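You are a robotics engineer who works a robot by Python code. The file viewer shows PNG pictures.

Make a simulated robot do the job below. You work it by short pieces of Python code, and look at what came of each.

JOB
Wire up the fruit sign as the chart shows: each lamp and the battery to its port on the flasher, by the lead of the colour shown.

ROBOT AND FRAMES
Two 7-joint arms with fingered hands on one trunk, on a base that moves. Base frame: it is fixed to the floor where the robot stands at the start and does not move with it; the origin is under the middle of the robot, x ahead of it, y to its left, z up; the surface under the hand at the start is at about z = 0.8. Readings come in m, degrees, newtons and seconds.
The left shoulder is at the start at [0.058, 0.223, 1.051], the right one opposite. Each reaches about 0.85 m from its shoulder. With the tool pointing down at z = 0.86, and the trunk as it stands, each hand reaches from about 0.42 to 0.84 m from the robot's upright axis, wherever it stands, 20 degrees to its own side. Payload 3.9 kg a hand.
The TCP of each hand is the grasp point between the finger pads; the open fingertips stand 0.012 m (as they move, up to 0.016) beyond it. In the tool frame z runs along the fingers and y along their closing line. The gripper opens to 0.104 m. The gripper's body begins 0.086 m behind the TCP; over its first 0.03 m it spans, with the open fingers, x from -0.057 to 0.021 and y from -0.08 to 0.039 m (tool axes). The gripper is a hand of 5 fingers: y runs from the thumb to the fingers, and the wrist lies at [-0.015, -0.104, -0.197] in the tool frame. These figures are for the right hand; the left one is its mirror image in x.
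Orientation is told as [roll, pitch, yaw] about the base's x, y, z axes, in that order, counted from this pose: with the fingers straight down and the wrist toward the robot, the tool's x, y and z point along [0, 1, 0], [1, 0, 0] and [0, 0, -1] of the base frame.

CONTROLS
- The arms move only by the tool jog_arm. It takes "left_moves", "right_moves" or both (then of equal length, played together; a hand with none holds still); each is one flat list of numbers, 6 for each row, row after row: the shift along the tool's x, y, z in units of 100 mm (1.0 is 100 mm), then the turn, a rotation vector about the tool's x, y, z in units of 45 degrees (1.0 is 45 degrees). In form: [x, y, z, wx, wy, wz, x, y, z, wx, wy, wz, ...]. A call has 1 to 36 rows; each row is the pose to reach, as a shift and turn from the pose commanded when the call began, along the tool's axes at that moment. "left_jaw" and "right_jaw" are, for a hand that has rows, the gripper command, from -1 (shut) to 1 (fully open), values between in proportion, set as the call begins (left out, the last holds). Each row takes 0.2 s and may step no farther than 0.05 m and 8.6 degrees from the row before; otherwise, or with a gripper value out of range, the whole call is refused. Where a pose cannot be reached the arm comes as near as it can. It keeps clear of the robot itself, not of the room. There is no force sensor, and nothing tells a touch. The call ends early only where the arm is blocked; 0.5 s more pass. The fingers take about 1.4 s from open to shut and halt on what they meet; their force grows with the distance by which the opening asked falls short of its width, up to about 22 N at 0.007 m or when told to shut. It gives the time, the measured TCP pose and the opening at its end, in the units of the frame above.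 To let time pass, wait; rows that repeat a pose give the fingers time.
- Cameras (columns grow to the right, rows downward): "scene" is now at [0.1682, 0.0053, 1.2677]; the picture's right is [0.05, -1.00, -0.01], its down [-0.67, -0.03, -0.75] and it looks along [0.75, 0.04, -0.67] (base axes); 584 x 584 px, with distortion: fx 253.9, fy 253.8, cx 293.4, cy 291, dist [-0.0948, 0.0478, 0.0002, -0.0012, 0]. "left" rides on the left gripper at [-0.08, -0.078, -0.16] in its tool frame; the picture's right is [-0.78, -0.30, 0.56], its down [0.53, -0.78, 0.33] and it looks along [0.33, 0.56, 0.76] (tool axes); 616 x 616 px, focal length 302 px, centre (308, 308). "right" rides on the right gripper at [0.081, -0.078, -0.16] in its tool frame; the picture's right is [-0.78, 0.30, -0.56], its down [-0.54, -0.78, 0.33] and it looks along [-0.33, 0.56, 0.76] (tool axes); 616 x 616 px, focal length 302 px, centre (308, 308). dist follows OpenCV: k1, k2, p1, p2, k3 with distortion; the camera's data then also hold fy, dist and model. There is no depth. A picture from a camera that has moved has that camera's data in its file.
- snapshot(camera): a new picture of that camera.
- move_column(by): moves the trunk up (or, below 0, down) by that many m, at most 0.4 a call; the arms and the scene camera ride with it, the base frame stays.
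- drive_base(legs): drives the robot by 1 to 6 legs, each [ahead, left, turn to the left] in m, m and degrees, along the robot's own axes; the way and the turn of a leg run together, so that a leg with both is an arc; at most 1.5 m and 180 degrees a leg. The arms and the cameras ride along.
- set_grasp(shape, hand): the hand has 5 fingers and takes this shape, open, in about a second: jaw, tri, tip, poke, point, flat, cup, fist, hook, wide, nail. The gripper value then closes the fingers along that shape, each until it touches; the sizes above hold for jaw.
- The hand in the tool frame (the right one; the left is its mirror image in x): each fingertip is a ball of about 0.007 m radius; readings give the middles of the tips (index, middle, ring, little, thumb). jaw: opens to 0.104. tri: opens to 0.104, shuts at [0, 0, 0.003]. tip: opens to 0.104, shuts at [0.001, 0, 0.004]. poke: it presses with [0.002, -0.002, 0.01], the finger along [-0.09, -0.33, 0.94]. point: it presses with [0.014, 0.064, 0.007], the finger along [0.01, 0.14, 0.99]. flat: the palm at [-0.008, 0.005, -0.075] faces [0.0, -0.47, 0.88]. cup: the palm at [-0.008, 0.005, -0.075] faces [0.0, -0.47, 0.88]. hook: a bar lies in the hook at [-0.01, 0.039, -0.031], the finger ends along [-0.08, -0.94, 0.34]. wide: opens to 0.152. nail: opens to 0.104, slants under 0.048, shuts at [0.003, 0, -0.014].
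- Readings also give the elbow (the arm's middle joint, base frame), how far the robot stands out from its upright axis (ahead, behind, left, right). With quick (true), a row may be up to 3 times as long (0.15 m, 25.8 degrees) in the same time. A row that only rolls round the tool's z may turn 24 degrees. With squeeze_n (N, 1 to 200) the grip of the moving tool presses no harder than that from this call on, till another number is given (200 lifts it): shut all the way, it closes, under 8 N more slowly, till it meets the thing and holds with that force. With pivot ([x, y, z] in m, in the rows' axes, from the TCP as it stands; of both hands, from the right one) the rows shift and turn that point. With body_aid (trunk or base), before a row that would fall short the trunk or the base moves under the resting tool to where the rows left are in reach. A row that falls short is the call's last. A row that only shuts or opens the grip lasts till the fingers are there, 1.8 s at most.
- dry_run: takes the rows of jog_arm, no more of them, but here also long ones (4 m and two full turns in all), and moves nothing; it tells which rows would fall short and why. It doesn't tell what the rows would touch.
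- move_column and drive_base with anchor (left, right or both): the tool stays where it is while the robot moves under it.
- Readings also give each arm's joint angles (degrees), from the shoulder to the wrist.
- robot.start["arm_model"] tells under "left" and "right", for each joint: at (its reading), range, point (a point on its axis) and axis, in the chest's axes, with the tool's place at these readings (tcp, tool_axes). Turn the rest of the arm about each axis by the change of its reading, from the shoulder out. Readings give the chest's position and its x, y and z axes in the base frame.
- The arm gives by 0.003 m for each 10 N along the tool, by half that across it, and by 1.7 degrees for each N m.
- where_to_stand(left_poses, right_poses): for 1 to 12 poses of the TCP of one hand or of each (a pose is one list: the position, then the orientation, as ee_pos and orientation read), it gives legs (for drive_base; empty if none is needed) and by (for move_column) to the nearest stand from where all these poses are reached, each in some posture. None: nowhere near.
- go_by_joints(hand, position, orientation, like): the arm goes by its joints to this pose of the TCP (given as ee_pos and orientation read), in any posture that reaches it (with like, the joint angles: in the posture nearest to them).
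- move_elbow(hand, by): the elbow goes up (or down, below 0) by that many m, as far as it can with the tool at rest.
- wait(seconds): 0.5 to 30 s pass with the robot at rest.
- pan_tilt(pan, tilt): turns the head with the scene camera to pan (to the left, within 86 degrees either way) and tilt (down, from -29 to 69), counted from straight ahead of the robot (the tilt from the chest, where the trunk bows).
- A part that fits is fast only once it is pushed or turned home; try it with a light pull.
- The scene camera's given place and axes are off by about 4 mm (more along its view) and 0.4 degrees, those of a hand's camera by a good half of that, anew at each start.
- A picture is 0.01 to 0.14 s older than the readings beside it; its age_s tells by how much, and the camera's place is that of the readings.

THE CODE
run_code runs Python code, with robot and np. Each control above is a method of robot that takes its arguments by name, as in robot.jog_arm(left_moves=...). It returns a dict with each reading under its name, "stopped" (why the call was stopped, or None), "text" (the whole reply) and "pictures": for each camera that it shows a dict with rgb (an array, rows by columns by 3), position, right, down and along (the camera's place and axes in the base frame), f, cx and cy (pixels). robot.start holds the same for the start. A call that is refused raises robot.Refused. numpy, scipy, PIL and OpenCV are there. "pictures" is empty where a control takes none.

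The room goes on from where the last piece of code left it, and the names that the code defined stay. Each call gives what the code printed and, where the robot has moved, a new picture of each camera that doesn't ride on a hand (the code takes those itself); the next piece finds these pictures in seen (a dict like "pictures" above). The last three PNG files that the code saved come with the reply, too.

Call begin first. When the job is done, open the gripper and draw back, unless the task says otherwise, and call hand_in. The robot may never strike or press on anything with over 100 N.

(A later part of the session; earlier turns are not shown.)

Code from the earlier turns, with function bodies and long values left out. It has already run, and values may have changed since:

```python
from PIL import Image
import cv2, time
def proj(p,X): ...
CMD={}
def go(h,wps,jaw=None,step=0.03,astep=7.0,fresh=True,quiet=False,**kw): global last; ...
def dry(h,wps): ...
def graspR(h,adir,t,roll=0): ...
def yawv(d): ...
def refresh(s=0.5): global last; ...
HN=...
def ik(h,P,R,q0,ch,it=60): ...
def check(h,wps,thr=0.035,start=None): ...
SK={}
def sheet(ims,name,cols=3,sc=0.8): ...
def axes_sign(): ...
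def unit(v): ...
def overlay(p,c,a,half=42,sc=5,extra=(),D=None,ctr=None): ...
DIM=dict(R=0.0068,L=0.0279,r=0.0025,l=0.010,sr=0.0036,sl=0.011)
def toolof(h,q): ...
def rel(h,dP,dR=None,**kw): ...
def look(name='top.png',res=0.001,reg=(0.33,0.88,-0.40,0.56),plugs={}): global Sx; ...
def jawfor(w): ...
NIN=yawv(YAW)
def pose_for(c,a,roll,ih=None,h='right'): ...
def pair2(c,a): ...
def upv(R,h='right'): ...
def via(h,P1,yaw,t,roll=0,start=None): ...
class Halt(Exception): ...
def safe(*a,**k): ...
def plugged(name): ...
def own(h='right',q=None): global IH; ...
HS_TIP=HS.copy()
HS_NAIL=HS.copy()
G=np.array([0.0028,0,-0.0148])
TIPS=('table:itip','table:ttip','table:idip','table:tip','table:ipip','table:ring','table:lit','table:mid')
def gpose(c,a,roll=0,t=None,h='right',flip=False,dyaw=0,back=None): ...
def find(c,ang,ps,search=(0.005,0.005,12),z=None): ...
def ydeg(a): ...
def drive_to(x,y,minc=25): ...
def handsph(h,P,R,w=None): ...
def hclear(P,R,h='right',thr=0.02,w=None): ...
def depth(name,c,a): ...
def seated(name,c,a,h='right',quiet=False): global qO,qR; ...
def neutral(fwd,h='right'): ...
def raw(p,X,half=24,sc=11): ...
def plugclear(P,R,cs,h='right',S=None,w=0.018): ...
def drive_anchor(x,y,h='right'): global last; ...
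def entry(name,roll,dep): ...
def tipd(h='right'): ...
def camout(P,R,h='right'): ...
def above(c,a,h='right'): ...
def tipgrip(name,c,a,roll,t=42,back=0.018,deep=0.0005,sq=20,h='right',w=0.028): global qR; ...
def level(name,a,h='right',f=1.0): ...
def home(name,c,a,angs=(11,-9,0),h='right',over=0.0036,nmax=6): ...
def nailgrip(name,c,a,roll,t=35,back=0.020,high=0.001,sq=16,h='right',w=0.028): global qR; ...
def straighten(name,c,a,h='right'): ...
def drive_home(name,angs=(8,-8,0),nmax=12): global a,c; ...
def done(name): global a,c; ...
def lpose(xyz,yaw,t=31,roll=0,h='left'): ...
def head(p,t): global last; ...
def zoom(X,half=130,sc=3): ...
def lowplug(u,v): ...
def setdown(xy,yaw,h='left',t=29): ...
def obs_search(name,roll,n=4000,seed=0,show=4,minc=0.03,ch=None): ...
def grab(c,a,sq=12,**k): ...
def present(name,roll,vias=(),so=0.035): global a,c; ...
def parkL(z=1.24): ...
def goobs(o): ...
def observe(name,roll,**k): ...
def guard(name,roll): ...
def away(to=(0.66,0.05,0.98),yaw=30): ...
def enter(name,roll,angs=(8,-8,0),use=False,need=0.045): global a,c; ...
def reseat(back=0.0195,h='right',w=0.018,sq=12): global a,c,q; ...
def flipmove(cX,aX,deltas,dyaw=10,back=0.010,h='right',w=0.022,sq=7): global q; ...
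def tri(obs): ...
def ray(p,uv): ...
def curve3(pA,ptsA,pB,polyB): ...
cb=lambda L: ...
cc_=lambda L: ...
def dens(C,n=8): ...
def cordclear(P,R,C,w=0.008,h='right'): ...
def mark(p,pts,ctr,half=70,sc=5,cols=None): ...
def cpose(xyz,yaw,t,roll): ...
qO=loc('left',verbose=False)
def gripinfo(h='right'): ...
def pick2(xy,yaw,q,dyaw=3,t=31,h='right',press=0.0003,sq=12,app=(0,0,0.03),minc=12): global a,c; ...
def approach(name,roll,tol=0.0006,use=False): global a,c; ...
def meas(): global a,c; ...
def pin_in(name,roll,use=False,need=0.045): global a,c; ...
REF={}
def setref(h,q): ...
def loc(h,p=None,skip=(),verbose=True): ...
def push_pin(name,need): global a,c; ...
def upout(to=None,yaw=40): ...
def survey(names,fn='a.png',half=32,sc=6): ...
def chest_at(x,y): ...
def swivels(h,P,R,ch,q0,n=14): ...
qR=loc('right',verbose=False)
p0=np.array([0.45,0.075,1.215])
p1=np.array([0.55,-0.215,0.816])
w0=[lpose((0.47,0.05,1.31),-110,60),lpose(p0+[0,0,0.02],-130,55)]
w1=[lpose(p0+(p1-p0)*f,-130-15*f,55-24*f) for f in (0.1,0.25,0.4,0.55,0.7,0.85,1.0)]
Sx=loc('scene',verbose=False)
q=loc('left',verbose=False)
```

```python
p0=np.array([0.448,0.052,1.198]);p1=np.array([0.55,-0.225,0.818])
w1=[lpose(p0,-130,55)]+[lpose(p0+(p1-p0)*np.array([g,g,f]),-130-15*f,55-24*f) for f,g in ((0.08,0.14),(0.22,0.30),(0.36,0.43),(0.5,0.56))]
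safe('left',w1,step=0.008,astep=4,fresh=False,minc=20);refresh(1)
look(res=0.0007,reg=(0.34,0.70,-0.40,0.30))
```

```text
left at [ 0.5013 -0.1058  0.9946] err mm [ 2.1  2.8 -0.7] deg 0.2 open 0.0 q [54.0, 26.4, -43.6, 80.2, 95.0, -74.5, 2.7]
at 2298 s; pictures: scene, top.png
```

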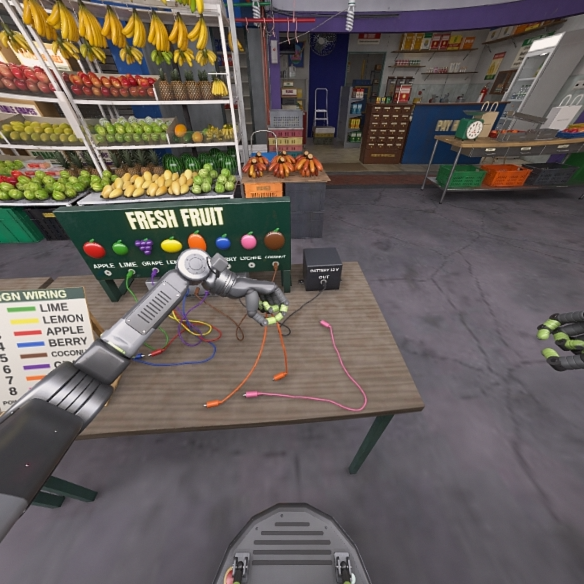

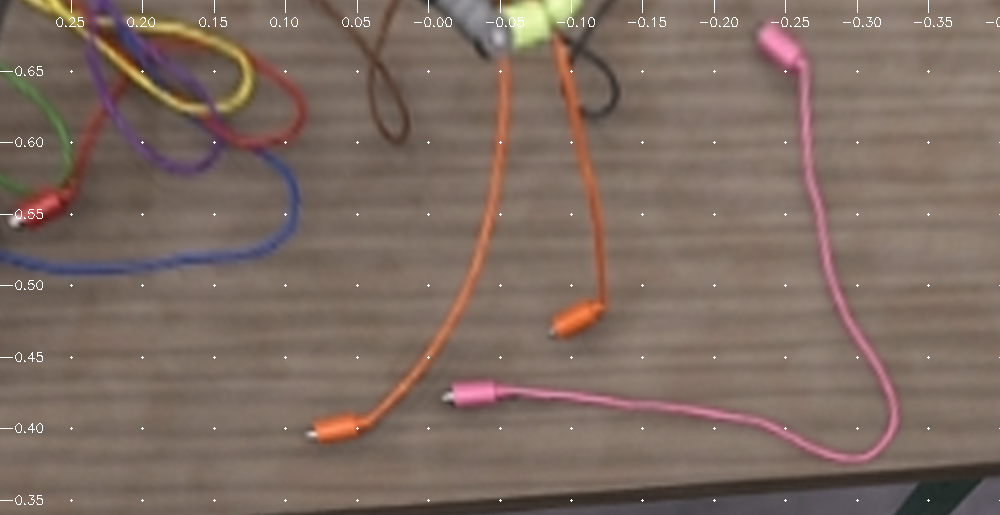

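```python
w1=[lpose((0.535,-0.15,0.95),-140,40),lpose((0.56,-0.19,0.885),-143,35),lpose((0.575,-0.215,0.84),-145,31),lpose((0.578,-0.22,0.82),-145,31)]
safe('left',w1,step=0.008,astep=4,fresh=False,minc=20,allow=TIPS+('table:palm',));refresh(.7)
rel('left',[0,0,0],jaw=jawfor(0.028),quiet=True);refresh(.7);rel('left',[0,0,0.07],step=0.012,quiet=True)
safe('left',via('left',(0.47,0.05,1.15),-90,50,0),step=0.025,minc=20)
look(res=0.0007,reg=(0.34,0.86,-0.40,0.30))
```

```text
NOT MOVED left {} 0.117 [ 66. -14. -48.   3.  93. -62. -50.] left hand would fall short: row 6 (row 6: the arm is stretched; short by 0.02 m and 0.0 degrees; the last pose is in reach with the trunk moved by -0.15 m; with body_aid the robot looks for a place from which the rows are in reach)
Traceback (most recent call last):
  File "code319", line 2, in <module>
    safe('left',w1,step=0.008,astep=4,fresh=False,minc=20,allow=TIPS+('table:palm',));refresh(.7)
    ~~~~^^^^^^^^^^^^^^^^^^^^^^^^^^^^^^^^^^^^^^^^^^^^^^^^^^^^^^^^^^^^^^^^^^^^^^^^^^^^^
  File "code62", line 5, in safe
    if not _safe(*a,**k): raise Halt('move not made or stopped')
                          ^^^^^^^^^^^^^^^^^^^^^^^^^^^^^^^^^^^^^^
Halt: move not made or stopped
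at 2300 s; pictures: scene
```

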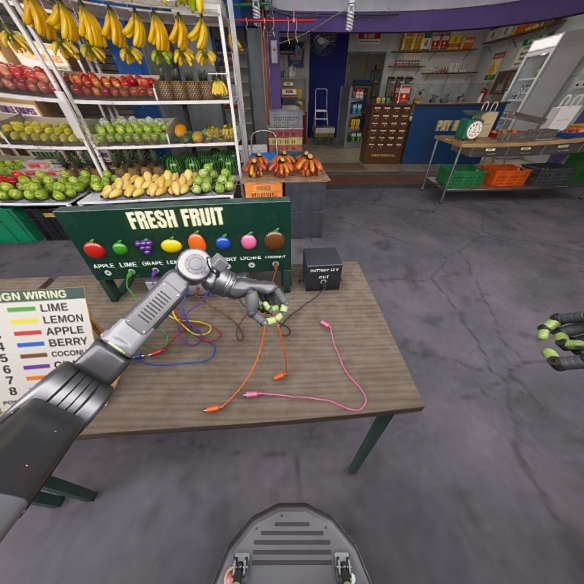

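```python
drive_to(0.07,-0.14)
w1=[lpose((0.555,-0.155,0.95),-138,40),lpose((0.568,-0.19,0.885),-140,35),lpose((0.575,-0.215,0.84),-140,31),lpose((0.578,-0.22,0.82),-140,31)]
safe('left',w1,step=0.008,astep=4,minc=20,allow=TIPS+('table:palm',));refresh(.7)
rel('left',[0,0,0],jaw=jawfor(0.028),quiet=True);refresh(.7);rel('left',[0,0,0.07],step=0.012,quiet=True)
safe('left',via('left',(0.52,0.10,1.15),-90,50,0),step=0.025,minc=20)
look(res=0.0007,reg=(0.34,0.86,-0.40,0.30))
```

```text
base [0.0716, -0.1429, -0.8] None {} {}
  clearance {'table:itip': 10, 'table:palm': 28}
left at [ 0.5727 -0.2236  0.8074] err mm [-1.3 -0.2  1.5] deg 0.3 open 0.0 q [49.1, 5.7, -52.6, 52.4, 80.5, -57.6, -18.1]
left at [0.5185 0.0991 1.1502] err mm [-1.5 -0.9  0.2] deg 0.6 open 0.0287 q [36.5, 70.8, -16.2, 113.9, 97.5, -57.6, 47.8]
at 2321 s; pictures: scene, top.png
```

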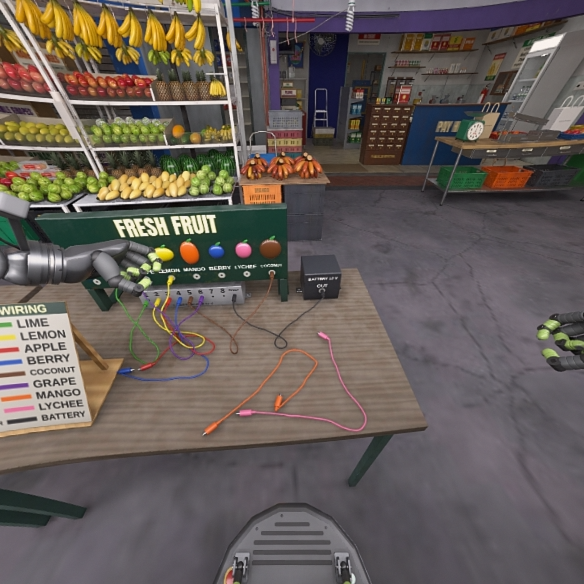

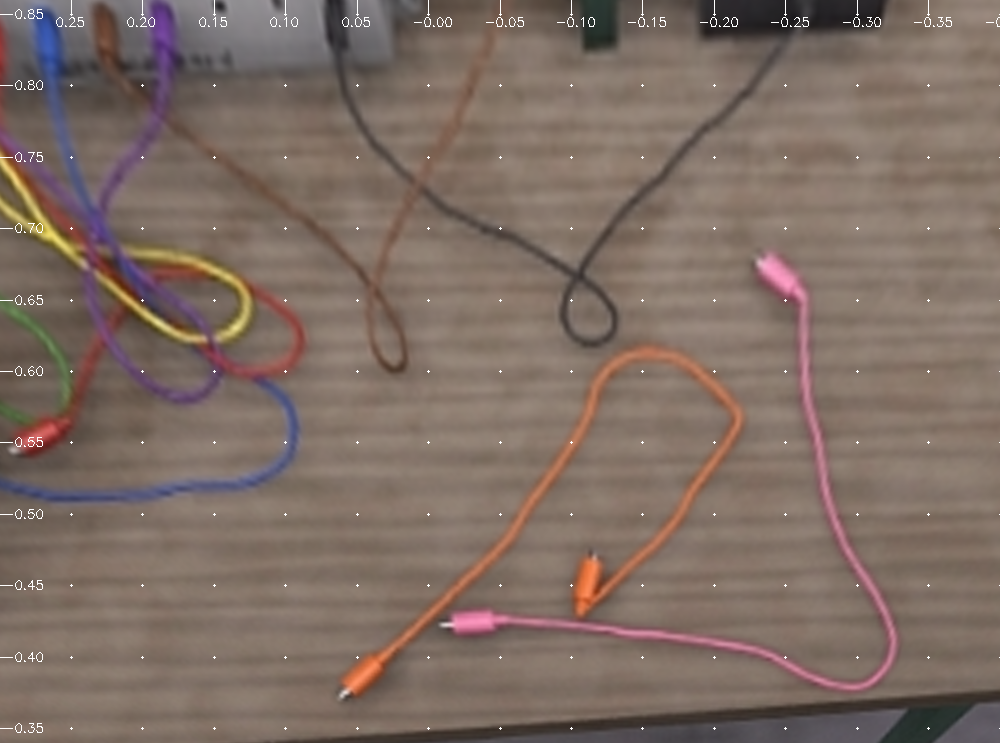

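```python
parkL()
safe('right',via('right',(0.45,-0.42,1.02),100,31,0),step=0.025,minc=20)
drive_to(0.15,0.25)
look(res=0.0007,reg=(0.33,0.86,-0.40,0.30))
c,a=find((0.377,0.057),130,[Sx],search=(0.006,0.008,12))
P,R=gpose(c,a,t=31,dyaw=3)
w=via('right',P+[0,0,0.06],ydeg(a)+3,31,0)
print(check('right',w+[(P,R)]));print(dry('right',w+[(P,R)])[:200])
```

```text
left at [0.5141 0.1293 1.2395] err mm [ 2.7  0.2 -0.5] deg 0.3 open 0.0287 q [80.1, 54.8, -40.8, 73.6, 119.6, -108.3, 72.8]
right at [ 0.4503 -0.4216  1.0186] err mm [ 0.3 -1.6 -1.4] deg 0.2 open 0.0262 q [57.9, 89.5, -63.6, 121.7, 101.1, -39.5, 24.7]
base [0.15, 0.2529, -0.9] None {} {}
found [0.3802 0.053  0.8078] yaw 133.3 [(45, 38)]
({'table:itip': -2, 'table:palm': 16}, np.float64(0.0), array([ 36.,  74., -80., 113., 113., -28., -33.]))
every row is in reach
right fingertips at the last pose, as now bent (base frame): [[0.408, 0.055, 0.807], [0.41, 0.019, 0.831], [0.422, 0.004, 0.83], [0.43, -0.006, 0.83], [0.38, 0.024, 0.809]]
at 2329 s; pictures: scene, top.png
```

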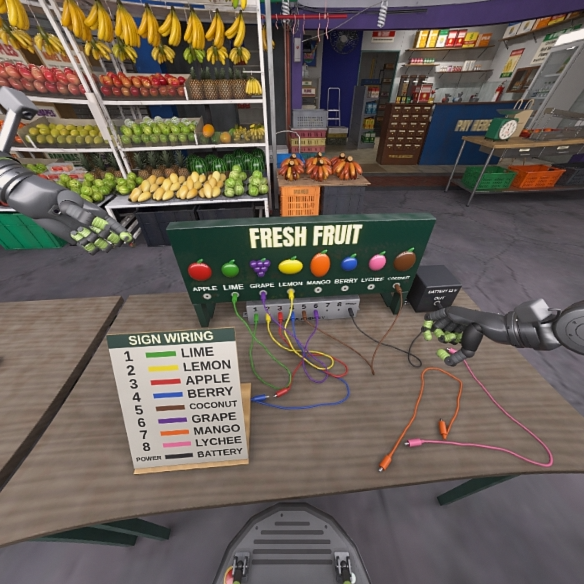

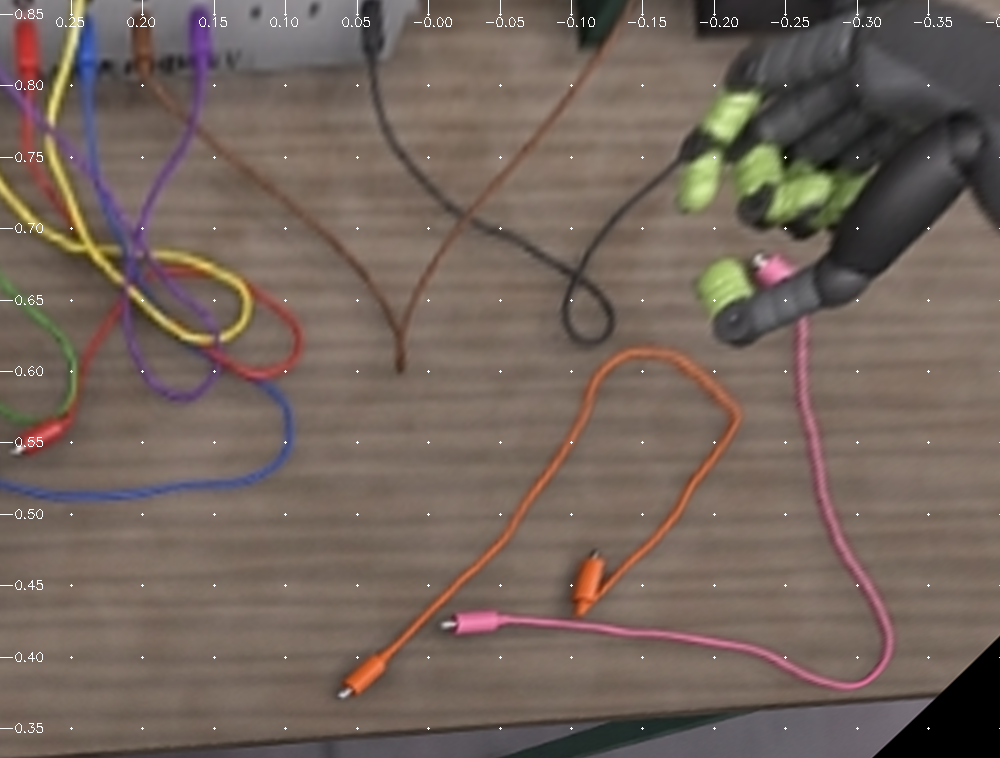

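```python
cK,aK=find((0.425,-0.018),92,[Sx],search=(0.006,0.008,12))
for dy in (-6,3,12): print(dy,plugclear(*gpose(c,a,t=31,dyaw=dy),[(cK,aK)]))
safe('right',w,step=0.025,jaw=jawfor(0.028))
q=loc('right');Image.fromarray(q['rgb']).save('b.png')
```

```text
found [ 0.4245 -0.0219  0.8078] yaw 92.8 [(44, 33)]
-6 [('lit', np.float64(8.2))]
3 [('lit', np.float64(16.7))]
12 [('lit', np.float64(25.5))]
right at [0.3898 0.0435 0.8549] err mm [-0.7  1.9  1.2] deg 0.2 open 0.0273 q [39.3, 80.4, -76.3, 121.8, 111.6, -32.7, -25.6]
  loc right 1 of 1 [-1.4 -0.1  0.8] [-0.   -0.08 -0.02]
at 2332 s; pictures: scene, b.png
```

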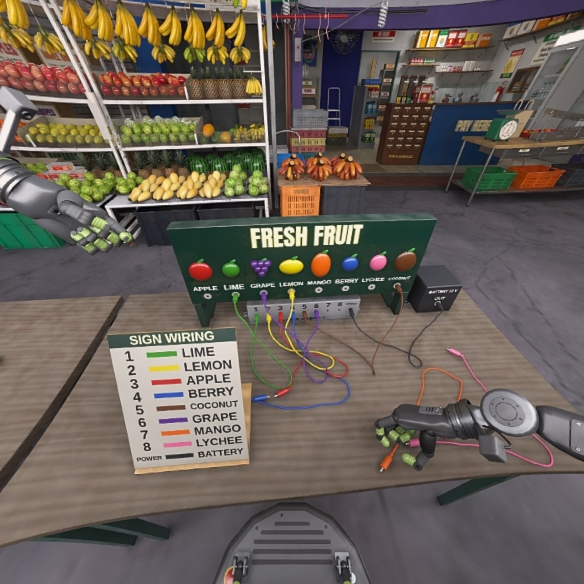

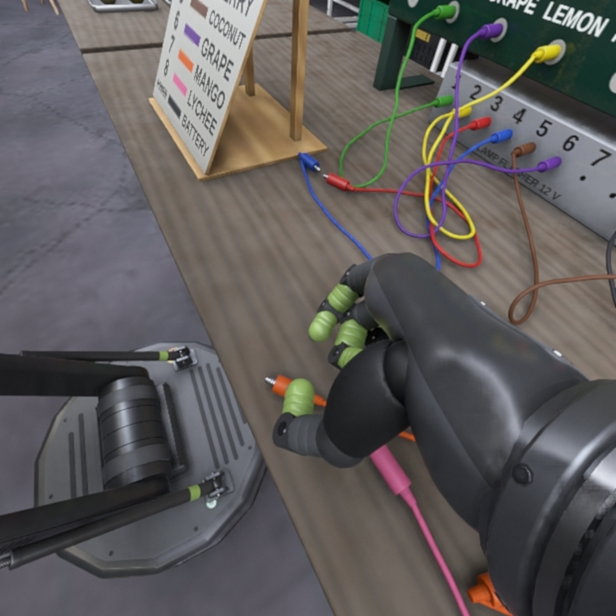

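```python
pick2(c[:2],ydeg(a),q,sq=8,press=0.0005)
```

```text
found [0.3778 0.0567 0.8078] yaw 132.1 [(33, 30)]
  clearance {'table:itip': 12, 'table:palm': 30}
right at [0.3885 0.0457 0.8079] err mm [0.7 0.5 0.2] deg 0.5 open 0.0273 q [34.9, 75.9, -78.3, 116.6, 109.9, -27.9, -28.2]
  plug [0.3784 0.0561 0.8078] 133.3 [(37, 37)] n 0
  plug [0.3794 0.0559 0.8078] 132.7 [(45, 43)] n 0
  tool err before closing [ 0.4 -1.1  1.5]
  refit [0.3773 0.0528 0.8078] 135.2 [(33, 32)] (array([ 0.0192, -0.0014, -0.0035]), array([0.8573, 0.0109, 0.5147]))
  tool err closed [-0.7 -1.   1.3] tips 22.6 splay -0.1 open 8.6
  own [(35, 34)] shift mm 0.5 deg 1.3 tips 25.1 splay 1.3 open 8.1
back 19.3 above 0.1 open 8.1 [ 0.0194 -0.002  -0.0031]
at 2338 s; pictures: scene, p.png
```

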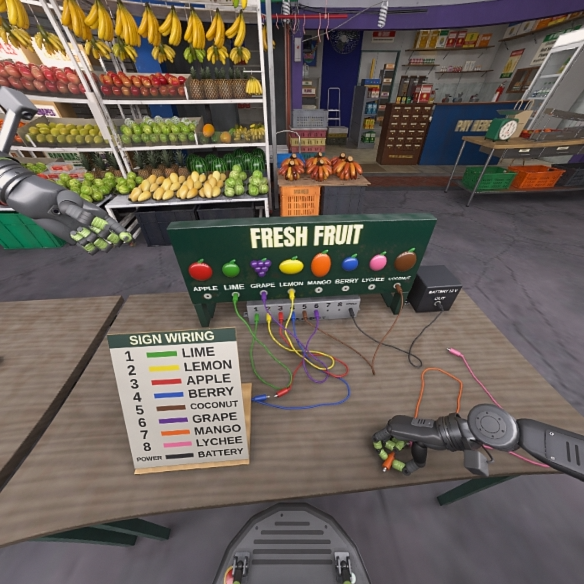

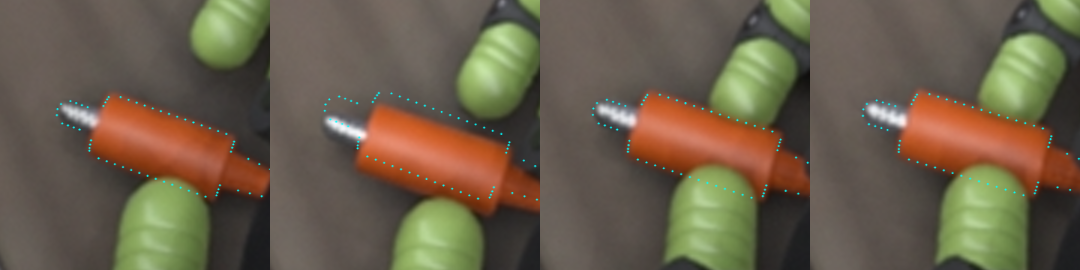

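```python
name='p7'
w=[pose_for((0.39,0.06,0.86),yawv(130),0),pose_for((0.45,0.10,0.90),yawv(110),0),pose_for((0.54,0.125,0.915),yawv(82),0),pose_for((0.62,0.125,0.91),yawv(52),12)]
safe('right',w,step=0.018,astep=6,fresh=False);im=own();print(gripinfo())
for ro in (26,30,34,38,42,46,50,54): print(ro,hclear(*entry(name,ro,0.0104)))
```

```text
clearance {'table:ring': 26}
right at [0.6103 0.1135 0.8971] err mm [ 0.1 -0.3  0. ] deg 0.3 open 0.0079 q [42.0, 44.1, -58.5, 119.3, 26.2, -79.2, 114.2]
  own [(33, 31)] shift mm 0.4 deg 2.4 tips 24.8 splay 0.7 open 7.9
back 19.9 above 0.2 open 7.9
26 {'sign:cam': 19, 'lamps:cam': 16, 'flasher:itip': 11, 'flasher:idip': 13, 'in_p9:ipip': 4, 'in_p9:iprox': 7, 'in_p6:tip': 5, 'in_p6:ttip': 15}
30 {'sign:cam': 19, 'lamps:cam': 11, 'flasher:itip': 11, 'flasher:idip': 13, 'in_p9:ipip': 4, 'in_p9:iprox': 5, 'in_p6:tip': 8, 'in_p6:ttip': 16}
34 {'sign:cam': 19, 'lamps:cam': 6, 'flasher:itip': 11, 'flasher:idip': 13, 'in_p9:iprox': 4, 'in_p9:ipip': 5, 'in_p6:tip': 10, 'in_p6:ttip': 16}
38 {'table:idip': 19, 'sign:cam': 19, 'lamps:cam': 5, 'flasher:itip': 11, 'flasher:idip': 13, 'in_p9:iprox': 4, 'in_p9:imcp': 6, 'in_p6:tip': 12, 'in_p6:ttip': 17}
42 {'table:idip': 17, 'table:ipip': 18, 'sign:cam': 19, 'lamps:cam': 7, 'flasher:itip': 11, 'flasher:idip': 13, 'in_p9:imcp': 2, 'in_p9:iprox': 4, 'in_p6:tip': 14, 'in_p6:ttip': 17}
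46 {'table:ipip': 14, 'table:idip': 15, 'sign:cam': 19, 'lamps:cam': 12, 'flasher:itip': 11, 'flasher:idip': 13, 'in_p9:imcp': -1, 'in_p9:iprox': 4, 'in_p6:tip': 16, 'in_p6:ttip': 18}
50 {'table:ipip': 11, 'table:idip': 13, 'sign:cam': 19, 'lamps:cam': 15, 'flasher:itip': 11, 'flasher:idip': 13, 'in_p9:imcp': -3, 'in_p9:iprox': 5, 'in_p6:ttip': 18, 'in_p6:tip': 19}
54 {'table:ipip': 7, 'table:idip': 11, 'sign:cam': 19, 'lamps:cam': 13, 'flasher:itip': 11, 'flasher:idip': 13, 'in_p9:imcp': -4, 'in_p9:iprox': 6, 'in_p6:ttip': 19}
at 2344 s; pictures: scene
```

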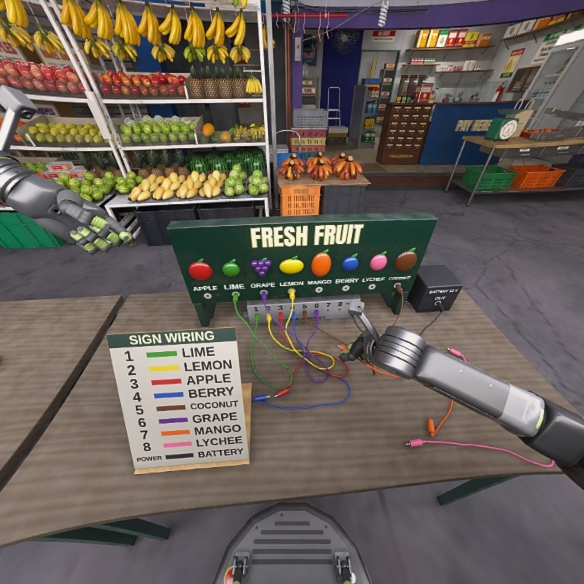

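```python
print([(n_,np.round(s*1e3).tolist()) for n_,s in zip(HN,HS_NAIL)])
print([(n_,np.round(s*1e3).tolist()) for n_,s in zip(HN,HS_TIP)][:12])
def nbclear(P,R,names,w=None,h='right'):
    X,r,n=handsph(h,P,R,w);n=list(n);ex=[]
    for i,j in((0,1),(1,2),(2,3),(3,4),(5,6),(6,7)):
        for f in (.25,.5,.75): ex.append((X[i]*(1-f)+X[j]*f,r[i]*(1-f)+r[j]*f,n[i]+'+'))
    X=np.vstack([X]+[e[0] for e in ex]);r=np.r_[r,[e[1] for e in ex]];n+=[e[2] for e in ex];out={}
    for k in names:
        s=np.clip((X-SK[k])@NIN,-0.040,0);rad=np.where(s<-0.0285,0.0032,0.0068);d=np.linalg.norm(X-(SK[k]+s[:,None]*NIN),axis=1)-r-rad
        s2=np.clip((X-SK[k])@NIN,-0.028,0);d=np.minimum(d,np.linalg.norm(X-(SK[k]+s2[:,None]*NIN),axis=1)-r-0.0068+(s2==-0.028)*0.002)
        i=d.argmin();out[k]=(n[i],round(d[i]*1e3))
    return out
for nm,nb in (('p7',('p6','p9')),('p8',('p7','p9'))):
  for t in (31,40,50):
    for ro in (0,15,25,35,45,55,65):
        R=graspR('right',NIN,t,ro);o=[]
        for dep in (-0.004,0.003,0.0104):
            P=SK[nm]+NIN*(dep-DIM['l']-0.020)-R@G;o.append(nbclear(P,R,nb))
        hc={k:v for k,v in hclear(P,R).items() if k.startswith(('table','lamps'))}
        print(nm,t,ro,{k:min((x[k] for x in o),key=lambda v:v[1]) for k in nb},hc)
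```

```text
[('itip', [3.0, 20.0, -14.0, 8.0]), ('idip', [3.0, 40.0, -21.0, 9.0]), ('ipip', [5.0, 52.0, -40.0, 11.0]), ('imcp', [8.0, 30.0, -75.0, 17.0]), ('iprox', [6.0, 38.0, -52.0, 13.0]), ('ttip', [2.0, -20.0, -15.0, 8.0]), ('tip', [2.0, -46.0, -22.0, 11.0]), ('tmcp', [3.0, -50.0, -58.0, 16.0]), ('tbase', [0.0, -35.0, -90.0, 24.0]), ('mid', [-12.0, 20.0, -28.0, 10.0]), ('ring', [-28.0, 15.0, -35.0, 10.0]), ('lit', [-43.0, 10.0, -45.0, 10.0]), ('palm', [-20.0, 10.0, -80.0, 35.0]), ('palm2', [-17.0, -35.0, -110.0, 42.0]), ('cuff', [-15.0, -70.0, -150.0, 42.0]), ('wrist', [-15.0, -104.0, -197.0, 60.0]), ('cam', [84.0, -85.0, -170.0, 18.0]), ('camarm', [50.0, -85.0, -165.0, 16.0]), ('camwire', [70.0, -100.0, -195.0, 12.0])]
[('itip', [0.0, 20.0, 4.0, 8.0]), ('idip', [2.0, 31.0, -12.0, 9.0]), ('ipip', [4.0, 44.0, -30.0, 11.0]), ('imcp', [8.0, 30.0, -75.0, 17.0]), ('iprox', [6.0, 38.0, -52.0, 13.0]), ('ttip', [0.0, -20.0, 3.0, 8.0]), ('tip', [0.0, -34.0, -17.0, 11.0]), ('tmcp', [3.0, -42.0, -55.0, 16.0]), ('tbase', [0.0, -35.0, -90.0, 24.0]), ('mid', [-12.0, 20.0, -28.0, 10.0]), ('ring', [-28.0, 15.0, -35.0, 10.0]), ('lit', [-43.0, 10.0, -45.0, 10.0])]
p7 31 0 {'p6': ('tip', -12), 'p9': ('ipip', 21)} {'lamps:cam': 9}
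p7 31 15 {'p6': ('ttip+', -2), 'p9': ('ipip', 11)} {'lamps:cam': 1}
p7 31 25 {'p6': ('ttip+', 3), 'p9': ('ipip', 8)} {'lamps:cam': 9}
p7 31 35 {'p6': ('ttip+', 9), 'p9': ('ipip+', 7)} {'lamps:cam': 1}
p7 31 45 {'p6': ('ttip+', 13), 'p9': ('ipip+', 2)} {'table:idip': 16, 'table:ipip': 17, 'lamps:cam': 5}
p7 31 55 {'p6': ('ttip', 17), 'p9': ('imcp', -3)} {'table:ipip': 8, 'table:idip': 12, 'lamps:cam': 7}
p7 31 65 {'p6': ('ttip', 20), 'p9': ('imcp', -4)} {'table:ipip': 1, 'table:idip': 8, 'lamps:cam': 6}
p7 40 0 {'p6': ('tip', -13), 'p9': ('ipip', 20)} {}
p7 40 15 {'p6': ('ttip+', -3), 'p9': ('ipip', 11)} {}
p7 40 25 {'p6': ('ttip+', 3), 'p9': ('ipip', 9)} {}
p7 40 35 {'p6': ('ttip+', 8), 'p9': ('ipip+', 8)} {}
p7 40 45 {'p6': ('ttip+', 13), 'p9': ('ipip+', 6)} {'table:ipip': 15, 'table:idip': 16}
p7 40 55 {'p6': ('ttip', 17), 'p9': ('imcp', 3)} {'table:ipip': 7, 'table:idip': 12}
p7 40 65 {'p6': ('ttip', 19), 'p9': ('imcp', 4)} {'table:ipip': 0, 'table:idip': 8}
p7 50 0 {'p6': ('tip', -14), 'p9': ('ipip', 19)} {'table:lit': 19}
p7 50 15 {'p6': ('tip', -4), 'p9': ('ipip', 12)} {'table:lit': 17}
p7 50 25 {'p6': ('ttip+', 2), 'p9': ('ipip', 12)} {'table:lit': 17, 'table:ring': 19}
p7 50 35 {'p6': ('ttip+', 8), 'p9': ('ipip+', 12)} {'table:lit': 16, 'table:ring': 18}
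p7 50 45 {'p6': ('ttip+', 12), 'p9': ('ipip+', 12)} {'table:ipip': 13, 'table:idip': 16}
p7 50 55 {'p6': ('ttip+', 16), 'p9': ('imcp', 12)} {'table:ipip': 5, 'table:idip': 11}
p7 50 65 {'p6': ('ttip', 19), 'p9': ('imcp', 14)} {'table:ipip': -1, 'table:idip': 8}
p8 31 0 {'p7': ('tip', -12), 'p9': ('idip', -9)} {'lamps:cam': 0}
p8 31 15 {'p7': ('ttip+', -2), 'p9': ('idip+', -16)} {'lamps:cam': 11}
p8 31 25 {'p7': ('ttip+', 3), 'p9': ('idip+', -11)} {'lamps:cam': 1}
p8 31 35 {'p7': ('ttip+', 9), 'p9': ('idip+', -5)} {'lamps:cam': 7}
p8 31 45 {'p7': ('ttip+', 13), 'p9': ('iprox', -3)} {'table:idip': 16, 'table:ipip': 17, 'lamps:cam': 5}
p8 31 55 {'p7': ('ttip', 17), 'p9': ('imcp+', -1)} {'table:ipip': 8, 'table:idip': 12, 'lamps:cam': 4}
p8 31 65 {'p7': ('ttip', 20), 'p9': ('palm', -4)} {'table:ipip': 1, 'table:idip': 8, 'lamps:cam': 15}
p8 40 0 {'p7': ('tip', -13), 'p9': ('idip', -9)} {}
p8 40 15 {'p7': ('ttip+', -3), 'p9': ('idip+', -15)} {}
p8 40 25 {'p7': ('ttip+', 3), 'p9': ('idip+', -9)} {}
p8 40 35 {'p7': ('ttip+', 8), 'p9': ('iprox', -5)} {}
p8 40 45 {'p7': ('ttip+', 13), 'p9': ('iprox', -4)} {'table:ipip': 15, 'table:idip': 16}
p8 40 55 {'p7': ('ttip', 17), 'p9': ('imcp+', -2)} {'table:ipip': 7, 'table:idip': 12}
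p8 40 65 {'p7': ('ttip', 19), 'p9': ('palm', 1)} {'table:ipip': 0, 'table:idip': 8}
p8 50 0 {'p7': ('tip', -14), 'p9': ('idip', -9)} {'table:lit': 19}
p8 50 15 {'p7': ('tip', -4), 'p9': ('idip+', -14)} {'table:lit': 17}
p8 50 25 {'p7': ('ttip+', 2), 'p9': ('idip+', -8)} {'table:lit': 17, 'table:ring': 19}
p8 50 35 {'p7': ('ttip+', 8), 'p9': ('iprox', -6)} {'table:lit': 16, 'table:ring': 18}
p8 50 45 {'p7': ('ttip+', 12), 'p9': ('iprox', -4)} {'table:ipip': 13, 'table:idip': 16}
p8 50 55 {'p7': ('ttip+', 16), 'p9': ('imcp+', 0)} {'table:ipip': 5, 'table:idip': 11}
p8 50 65 {'p7': ('ttip', 19), 'p9': ('imcp+', 5)} {'table:ipip': -1, 'table:idip': 8}
at 2344 s; pictures: none, as the robot has not moved
```

```python
ROLL=32
observe(name,ROLL)
refresh(.5);REF.clear();qO=loc('left');setref('left',qO)
present(name,ROLL,[pose_for((0.68,0.125,0.895),yawv(20),25),pose_for((0.735,0.123,0.868),yawv(6),32)]);print(gripinfo())
Image.fromarray(np.hstack([qR['rgb'],qO['rgb']])).save('c.png')
```

```text
cands 31 {'chartfore': 31}
Traceback (most recent call last):
  File "code326", line 2, in <module>
    observe(name,ROLL)
    ~~~~~~~^^^^^^^^^^^
  File "code207", line 7, in observe
    def observe(name,roll,**k): goobs(obs_search(name,roll,show=6,**k))
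                                ~~~~~^^^^^^^^^^^^^^^^^^^^^^^^^^^^^^^^^^
  File "code207", line 6, in goobs
    raise Halt('no observer pose')
Halt: no observer pose
at 2344 s; pictures: none, as the robot has not moved
```

```python
for bx,by in ((0.16,0.33),(0.16,0.40),(0.16,0.08),(0.16,0.0)):
    print('base',bx,by)
    try: o=obs_search(name,ROLL,show=3,ch=chest_at(bx,by))
    except Exception as e: print(e)
    ch=chest_at(bx,by);P,R=entry(name,ROLL,0.0104);q_,e=ik('right',P,R,[40,15,-32,75,13,-84,134],ch,100);print('   right',np.round(q_),round(e,4))
```

```text
base 0.16 0.33
  obs 0.450 [0.61  0.376 1.035] [-48.  63.   3.] stereo 51 los 15 clear 34 [467.  96.]
  obs 0.472 [0.611 0.446 0.914] [-63.  35. -20.] stereo 68 los 10 clear 33 [433. 118.]
  obs 0.475 [0.591 0.443 0.96 ] [-77.  46. -33.] stereo 66 los 11 clear 36 [404.  71.]
  cands 31 {'chartfore': 28}
   right [ 43.  16. -33.  68.  17. -77. 125.] 0.0
base 0.16 0.4
  obs 0.450 [0.61  0.376 1.035] [-48.  63.   3.] stereo 51 los 15 clear 38 [467.  96.]
  obs 0.452 [0.626 0.455 0.905] [-54.  43. -10.] stereo 68 los 11 clear 39 [516. 114.]
  obs 0.453 [0.59  0.422 0.957] [-79.  52. -30.] stereo 66 los 12 clear 33 [429.  66.]
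  cands 31 {'reach': 5, 'chartfore': 19}
   right [ 43.  22. -30.  67.  22. -74. 119.] 0.0
base 0.16 0.08
  obs 0.450 [0.61  0.376 1.035] [-48.  63.   3.] stereo 51 los 15 clear 38 [467.  96.]
  cands 31 {'chartfore': 29, 'reach': 1}
   right [ 55. -15. -45.  39.   6. -73. 144.] 0.0001
base 0.16 0.0
  cands 31 {'chartfore': 24, 'reach': 7}
   right [ 70. -23. -90.  21.  48. -61. 158.] 0.0182
at 2344 s; pictures: none, as the robot has not moved
```

```python
drive_anchor(0.16,0.335)
observe(name,ROLL)
refresh(.5);REF.clear();qO=loc('left');setref('left',qO)
present(name,ROLL,[pose_for((0.68,0.125,0.895),yawv(20),25),pose_for((0.735,0.123,0.868),yawv(6),32)]);print(gripinfo())
Image.fromarray(np.hstack([qR['rgb'],qO['rgb']])).save('c.png')
```

```text
base [0.1588, 0.3352, -1.0] None {} {} [37.0, 58.5, -53.3, 121.1, 33.1, -68.1, 109.5]
  obs 0.450 [0.61  0.376 1.035] [-48.  63.   3.] stereo 51 los 15 clear 35 [467.  96.]
  obs 0.472 [0.611 0.446 0.914] [-63.  35. -20.] stereo 68 los 10 clear 34 [433. 118.]
  obs 0.475 [0.591 0.443 0.96 ] [-77.  46. -33.] stereo 66 los 11 clear 38 [404.  71.]
  cands 31 {'chartfore': 28}
  clearance {'chart:fore': 34}
{'chart:tip': 37, 'chart:fore': 35, 'strut:ttip': 44}
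  loc left 4 of 4 [ 0.7  0.5 -1.6] [-0.04  0.06  0.01]
  ref left 54
  clearance {'table:idip': 21, 'in_p9:ipip': 21, 'in_p6:ttip': 21}
right at [0.7625 0.1298 0.8357] err mm [-0.2 -0.2 -0.4] deg 0.2 open 0.008 q [45.7, 28.1, -48.8, 79.5, 29.2, -77.7, 137.4]
  own [(35, 35)] shift mm 0.8 deg 3.5 tips 24.1 splay -0.1 open 8.0
  stereo [(35, 35), (22, 21)] (4, 3) moved [ 0.1 -0.1  1.1] deg 3.7 t 28.7 [ 0.0194 -0.0031 -0.0039] tips 24.1 splay -0.1 open 8.0
tip: gap 25.8 right -1.2 up 4.0 mm; axis right -2.7 up 4.0 deg
back 18.9 above 0.6 open 8.0
at 2365 s; pictures: scene, b.png, c.png
```

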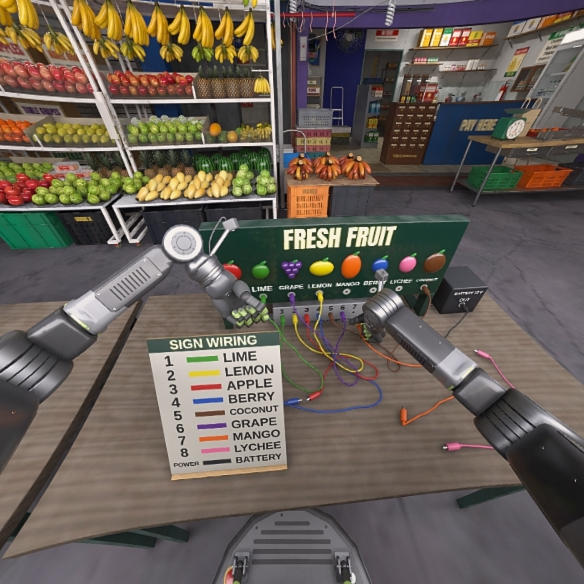

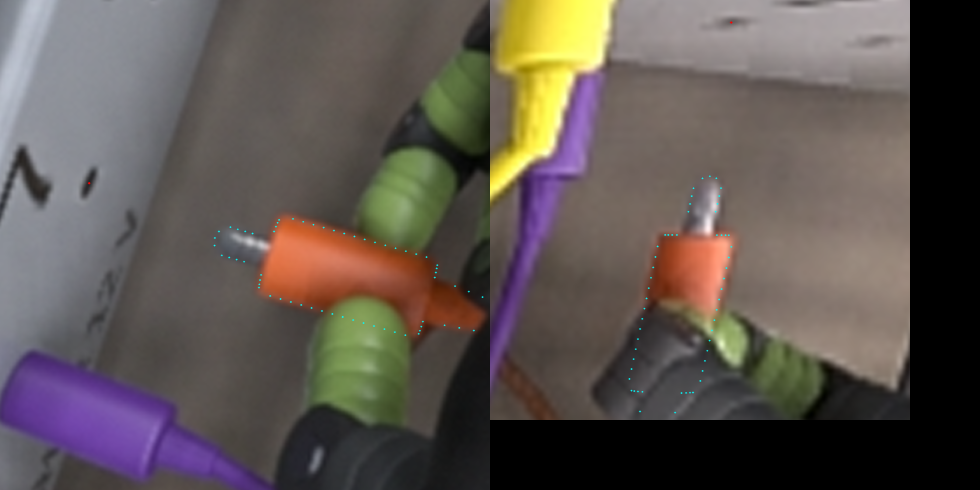

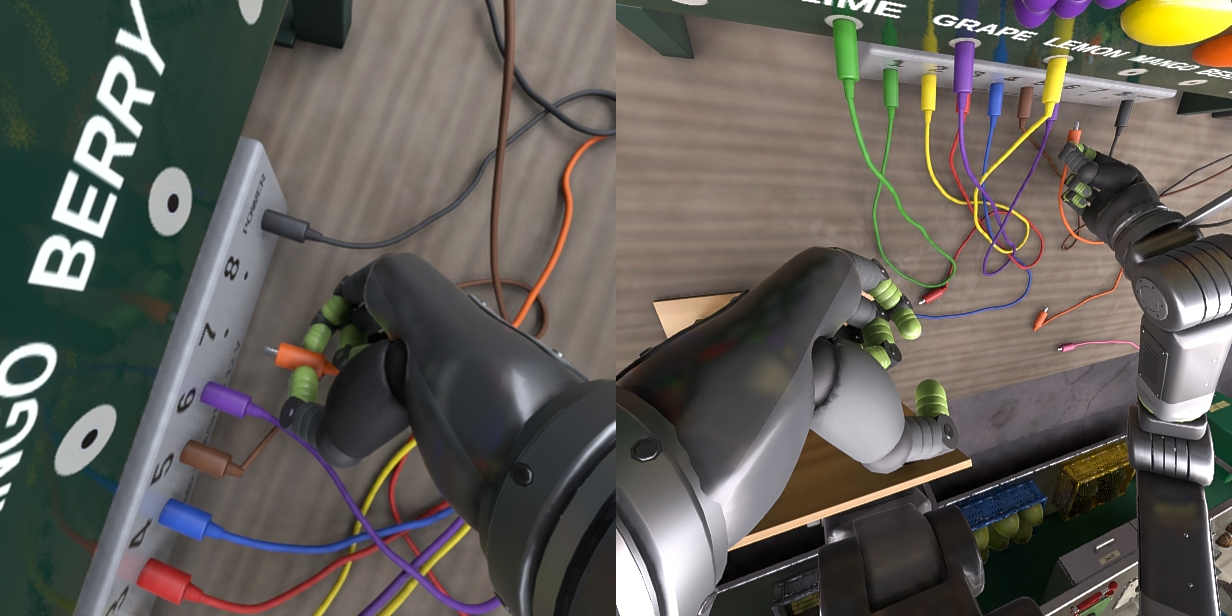

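```python
setref('left',qO)
pin_in(name,ROLL,need=0.046)
print(hclear(*toolof('right',qR)),nbclear(*toolof('right',qR),('p6','p9')))
```

```text
ref left 50
  entry clearance {'lamps:cam': 15, 'flasher:tip': 19, 'flasher:itip': 19, 'in_p9:ipip': 8, 'in_p9:iprox': 10, 'in_p6:tip': 7, 'in_p6:ttip': 15}
  stereo [(35, 35), (20, 19)] (4, 145) moved [ 0.1 -0.   0.4] deg 1.6 t 27.2 [ 0.0196 -0.0033 -0.0041] tips 24.1 splay -0.1 open 8.0
   tip: gap 7.1 right -0.4 up 0.2 mm; axis right 2.7 up 6.4 deg back 19.0 above 0.8 open 8.0
  stereo [(35, 35), (20, 18)] (3, 138) moved [-0.1  0.   0. ] deg 0.4 t 27.6 [ 0.0195 -0.0033 -0.0041] tips 24.1 splay -0.1 open 8.0
   tip: gap 4.2 right -0.3 up -0.1 mm; axis right 2.5 up 6.1 deg back 18.9 above 0.7 open 8.0
  stereo [(36, 33), (20, 18)] (3, 143) moved [-0.5  0.3 -0.4] deg 0.6 t 28.2 [ 0.0189 -0.0034 -0.004 ] tips 25.1 splay 0.7 open 7.6
tip: gap -2.1 right 0.1 up 0.4 mm; axis right 2.3 up 5.7 deg cmd-actual mm: fwd 0.2 up -1.1 side -0.2 | N fwd -1 up -5 side -2 back 18.7 above 0.6 open 7.6
   pitch_in: shift 2.8, +2.7 deg
   depth 2.3 axis r 2.1 u 3.5 [(36, 36), (19, 17)] grip back 18.6 above 1.3 tips 24.7 splay -0.2 open 6.7 cmd-actual mm: fwd 0.6 up 0.1 side 0.2 
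   pitch_in: shift 1.7, +0.6 deg
   depth 2.3 axis r -0.5 u 1.9 [(35, 30), (17, 17)] grip back 18.5 above 1.4 tips 24.7 splay -0.2 open 6.6 cmd-actual mm: fwd 0.4 up 0.0 side -0.5 
{'flasher:itip': 20, 'flasher:ttip': 20, 'in_p9:ipip': 6, 'in_p9:iprox': 10, 'in_p6:tip': 10, 'in_p6:ttip': 17} {'p6': ('ttip+', 12), 'p9': ('ipip+', 7)}
at 2382 s; pictures: scene, b.png
```

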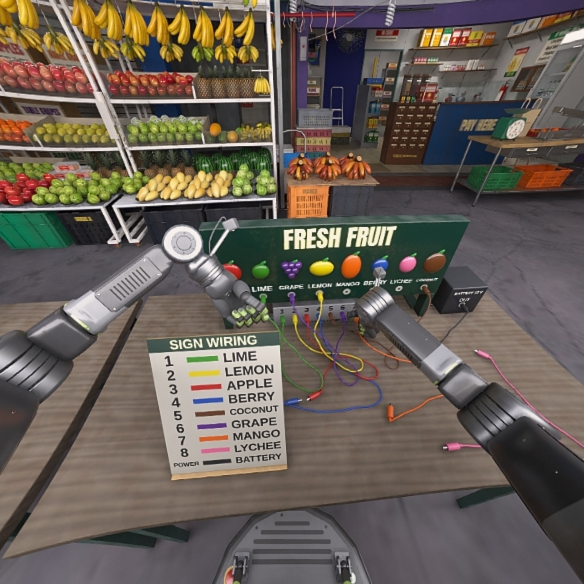

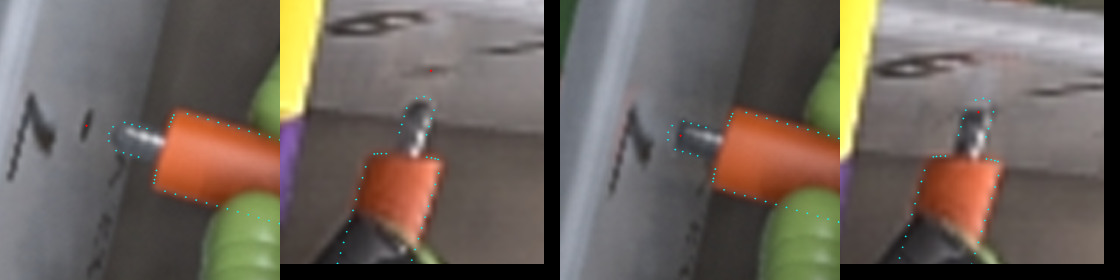

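```python
rel('right',[0,0,0],squeeze_n=11,quiet=True)
drive_home(name,(6,-6,0));print(hclear(*toolof('right',qR)))
sheet(pair2(c,a),'a.png',2,0.8)
```

```text
depth 3.2 axis r -0.5 u -0.4 [(35, 34), (19, 17)] grip back 18.5 above 1.5 tips 23.0 splay 2.1 open 5.8 cmd-actual mm: fwd 1.3 up -0.4 side -0.3 
   depth 4.6 axis r -0.6 u 2.2 [(36, 33), (19, 17)] grip back 18.1 above 1.6 tips 23.0 splay 2.1 open 5.7 cmd-actual mm: fwd 1.2 up 0.5 side -0.8 
   depth 5.4 axis r -1.1 u 1.8 [(33, 29), (20, 19)] grip back 18.0 above 2.0 tips 23.6 splay 3.0 open 5.7 cmd-actual mm: fwd 1.7 up -0.0 side -0.7 
   depth 6.3 axis r -0.7 u 3.4 [(32, 29), (18, 17)] grip back 17.5 above 2.2 tips 23.6 splay 3.0 open 5.7 cmd-actual mm: fwd 1.7 up -0.1 side -0.5 
   depth 7.0 axis r -0.4 u 2.4 [(30, 27), (19, 18)] grip back 16.6 above 2.1 tips 23.6 splay 3.7 open 5.9 cmd-actual mm: fwd 1.8 up -0.5 side -0.4 
   depth 8.2 axis r 0.0 u 4.3 [(30, 26), (19, 19)] grip back 16.5 above 2.4 tips 23.6 splay 3.7 open 5.8 cmd-actual mm: fwd 1.7 up -0.1 side -0.5 
   depth 9.0 axis r -0.6 u 3.5 [(29, 26), (20, 17)] grip back 16.4 above 2.9 tips 23.6 splay 3.7 open 5.6 cmd-actual mm: fwd 2.1 up 0.2 side -0.3 
   depth 10.2 axis r -0.6 u 2.2 [(29, 25), (20, 16)] grip back 16.2 above 2.9 tips 23.6 splay 3.7 open 5.6 cmd-actual mm: fwd 1.7 up -0.0 side -0.2 
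   depth 10.4 axis r -0.1 u 1.6 [(30, 24), (21, 16)] grip back 15.8 above 2.9 tips 23.6 splay 3.7 open 5.5 cmd-actual mm: fwd 2.4 up -0.4 side 0.0 
{'lamps:cam': 15, 'flasher:itip': 8, 'flasher:ttip': 8, 'in_p9:ipip': 5, 'in_p9:iprox': 6, 'in_p6:tip': 11, 'in_p6:ttip': 18}
at 2407 s; pictures: scene, a.png
```

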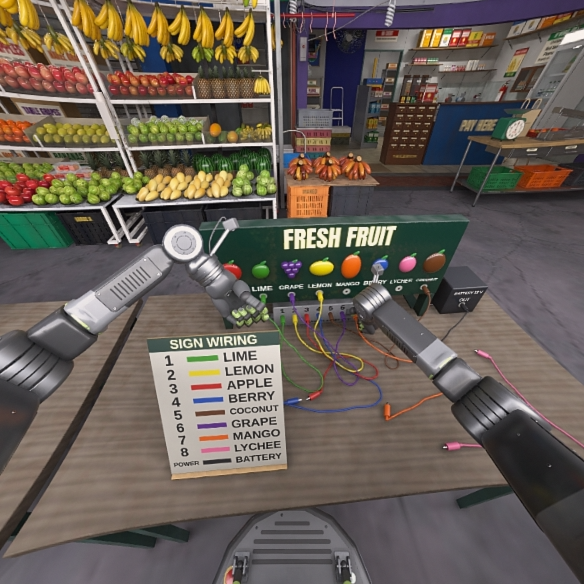

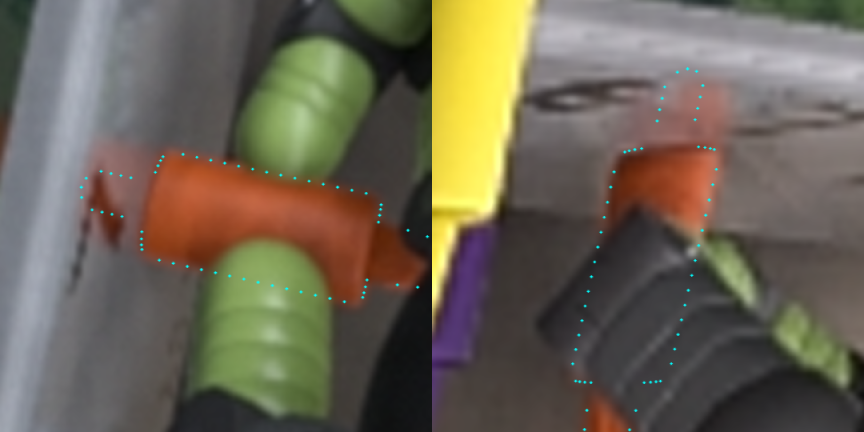

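```python
def done2(name,nb=(),h='right',w=0.019):
    global c,a
    neutral(0.0005,h);c,a=seated(name,c,a,h,quiet=True);rel(h,[0,0,0],jaw=jawfor(w),quiet=True)
    n,r,u=axes_sign();sg=1 if h=='right' else -1;P,R=CMD[h];U=upv(R);best=[]
    for f in (0,0.3,0.6,1):
        d=unit(U*(1-f)+u*f);path=[P+d*0.006-n*0.002,P+d*0.013-n*0.007,P+d*0.022-n*0.016]
        m=min([v[1] for X in path for v in nbclear(X,R,list(nb),h=h).values()]+[20]);best.append((min(m,6)-f,f,m,path))
    _,f,m,path=max(best,key=lambda b:b[0]);print('  way out',f,m)
    go(h,[(X,R) for X in path],fresh=False,step=0.006,quiet=True);refresh(.5)
    c,a=seated(name,c,a,h)
    ims=[overlay(qR,c,a,45,6),overlay(qO,c,a,27,10),raw(qR,c-a*.008,30,9),raw(qO,c-a*.008,22,12)];sheet(ims,'a.png',2,0.7)
    if depth(name,c,a)>0.0098: plugged(name)
    else: raise Halt('not flush')
done2(name,('p6','p9'))
```

```text
way out 1 3
   depth 10.2 axis r 0.4 u 0.1 [(50, 46), (41, 36)] grip back 31.0 above 22.3 tips 36.1 splay 1.1 open 21.5 cmd-actual mm: fwd -0.3 up 0.1 side 0.6
at 2411 s; pictures: scene, a.png
```

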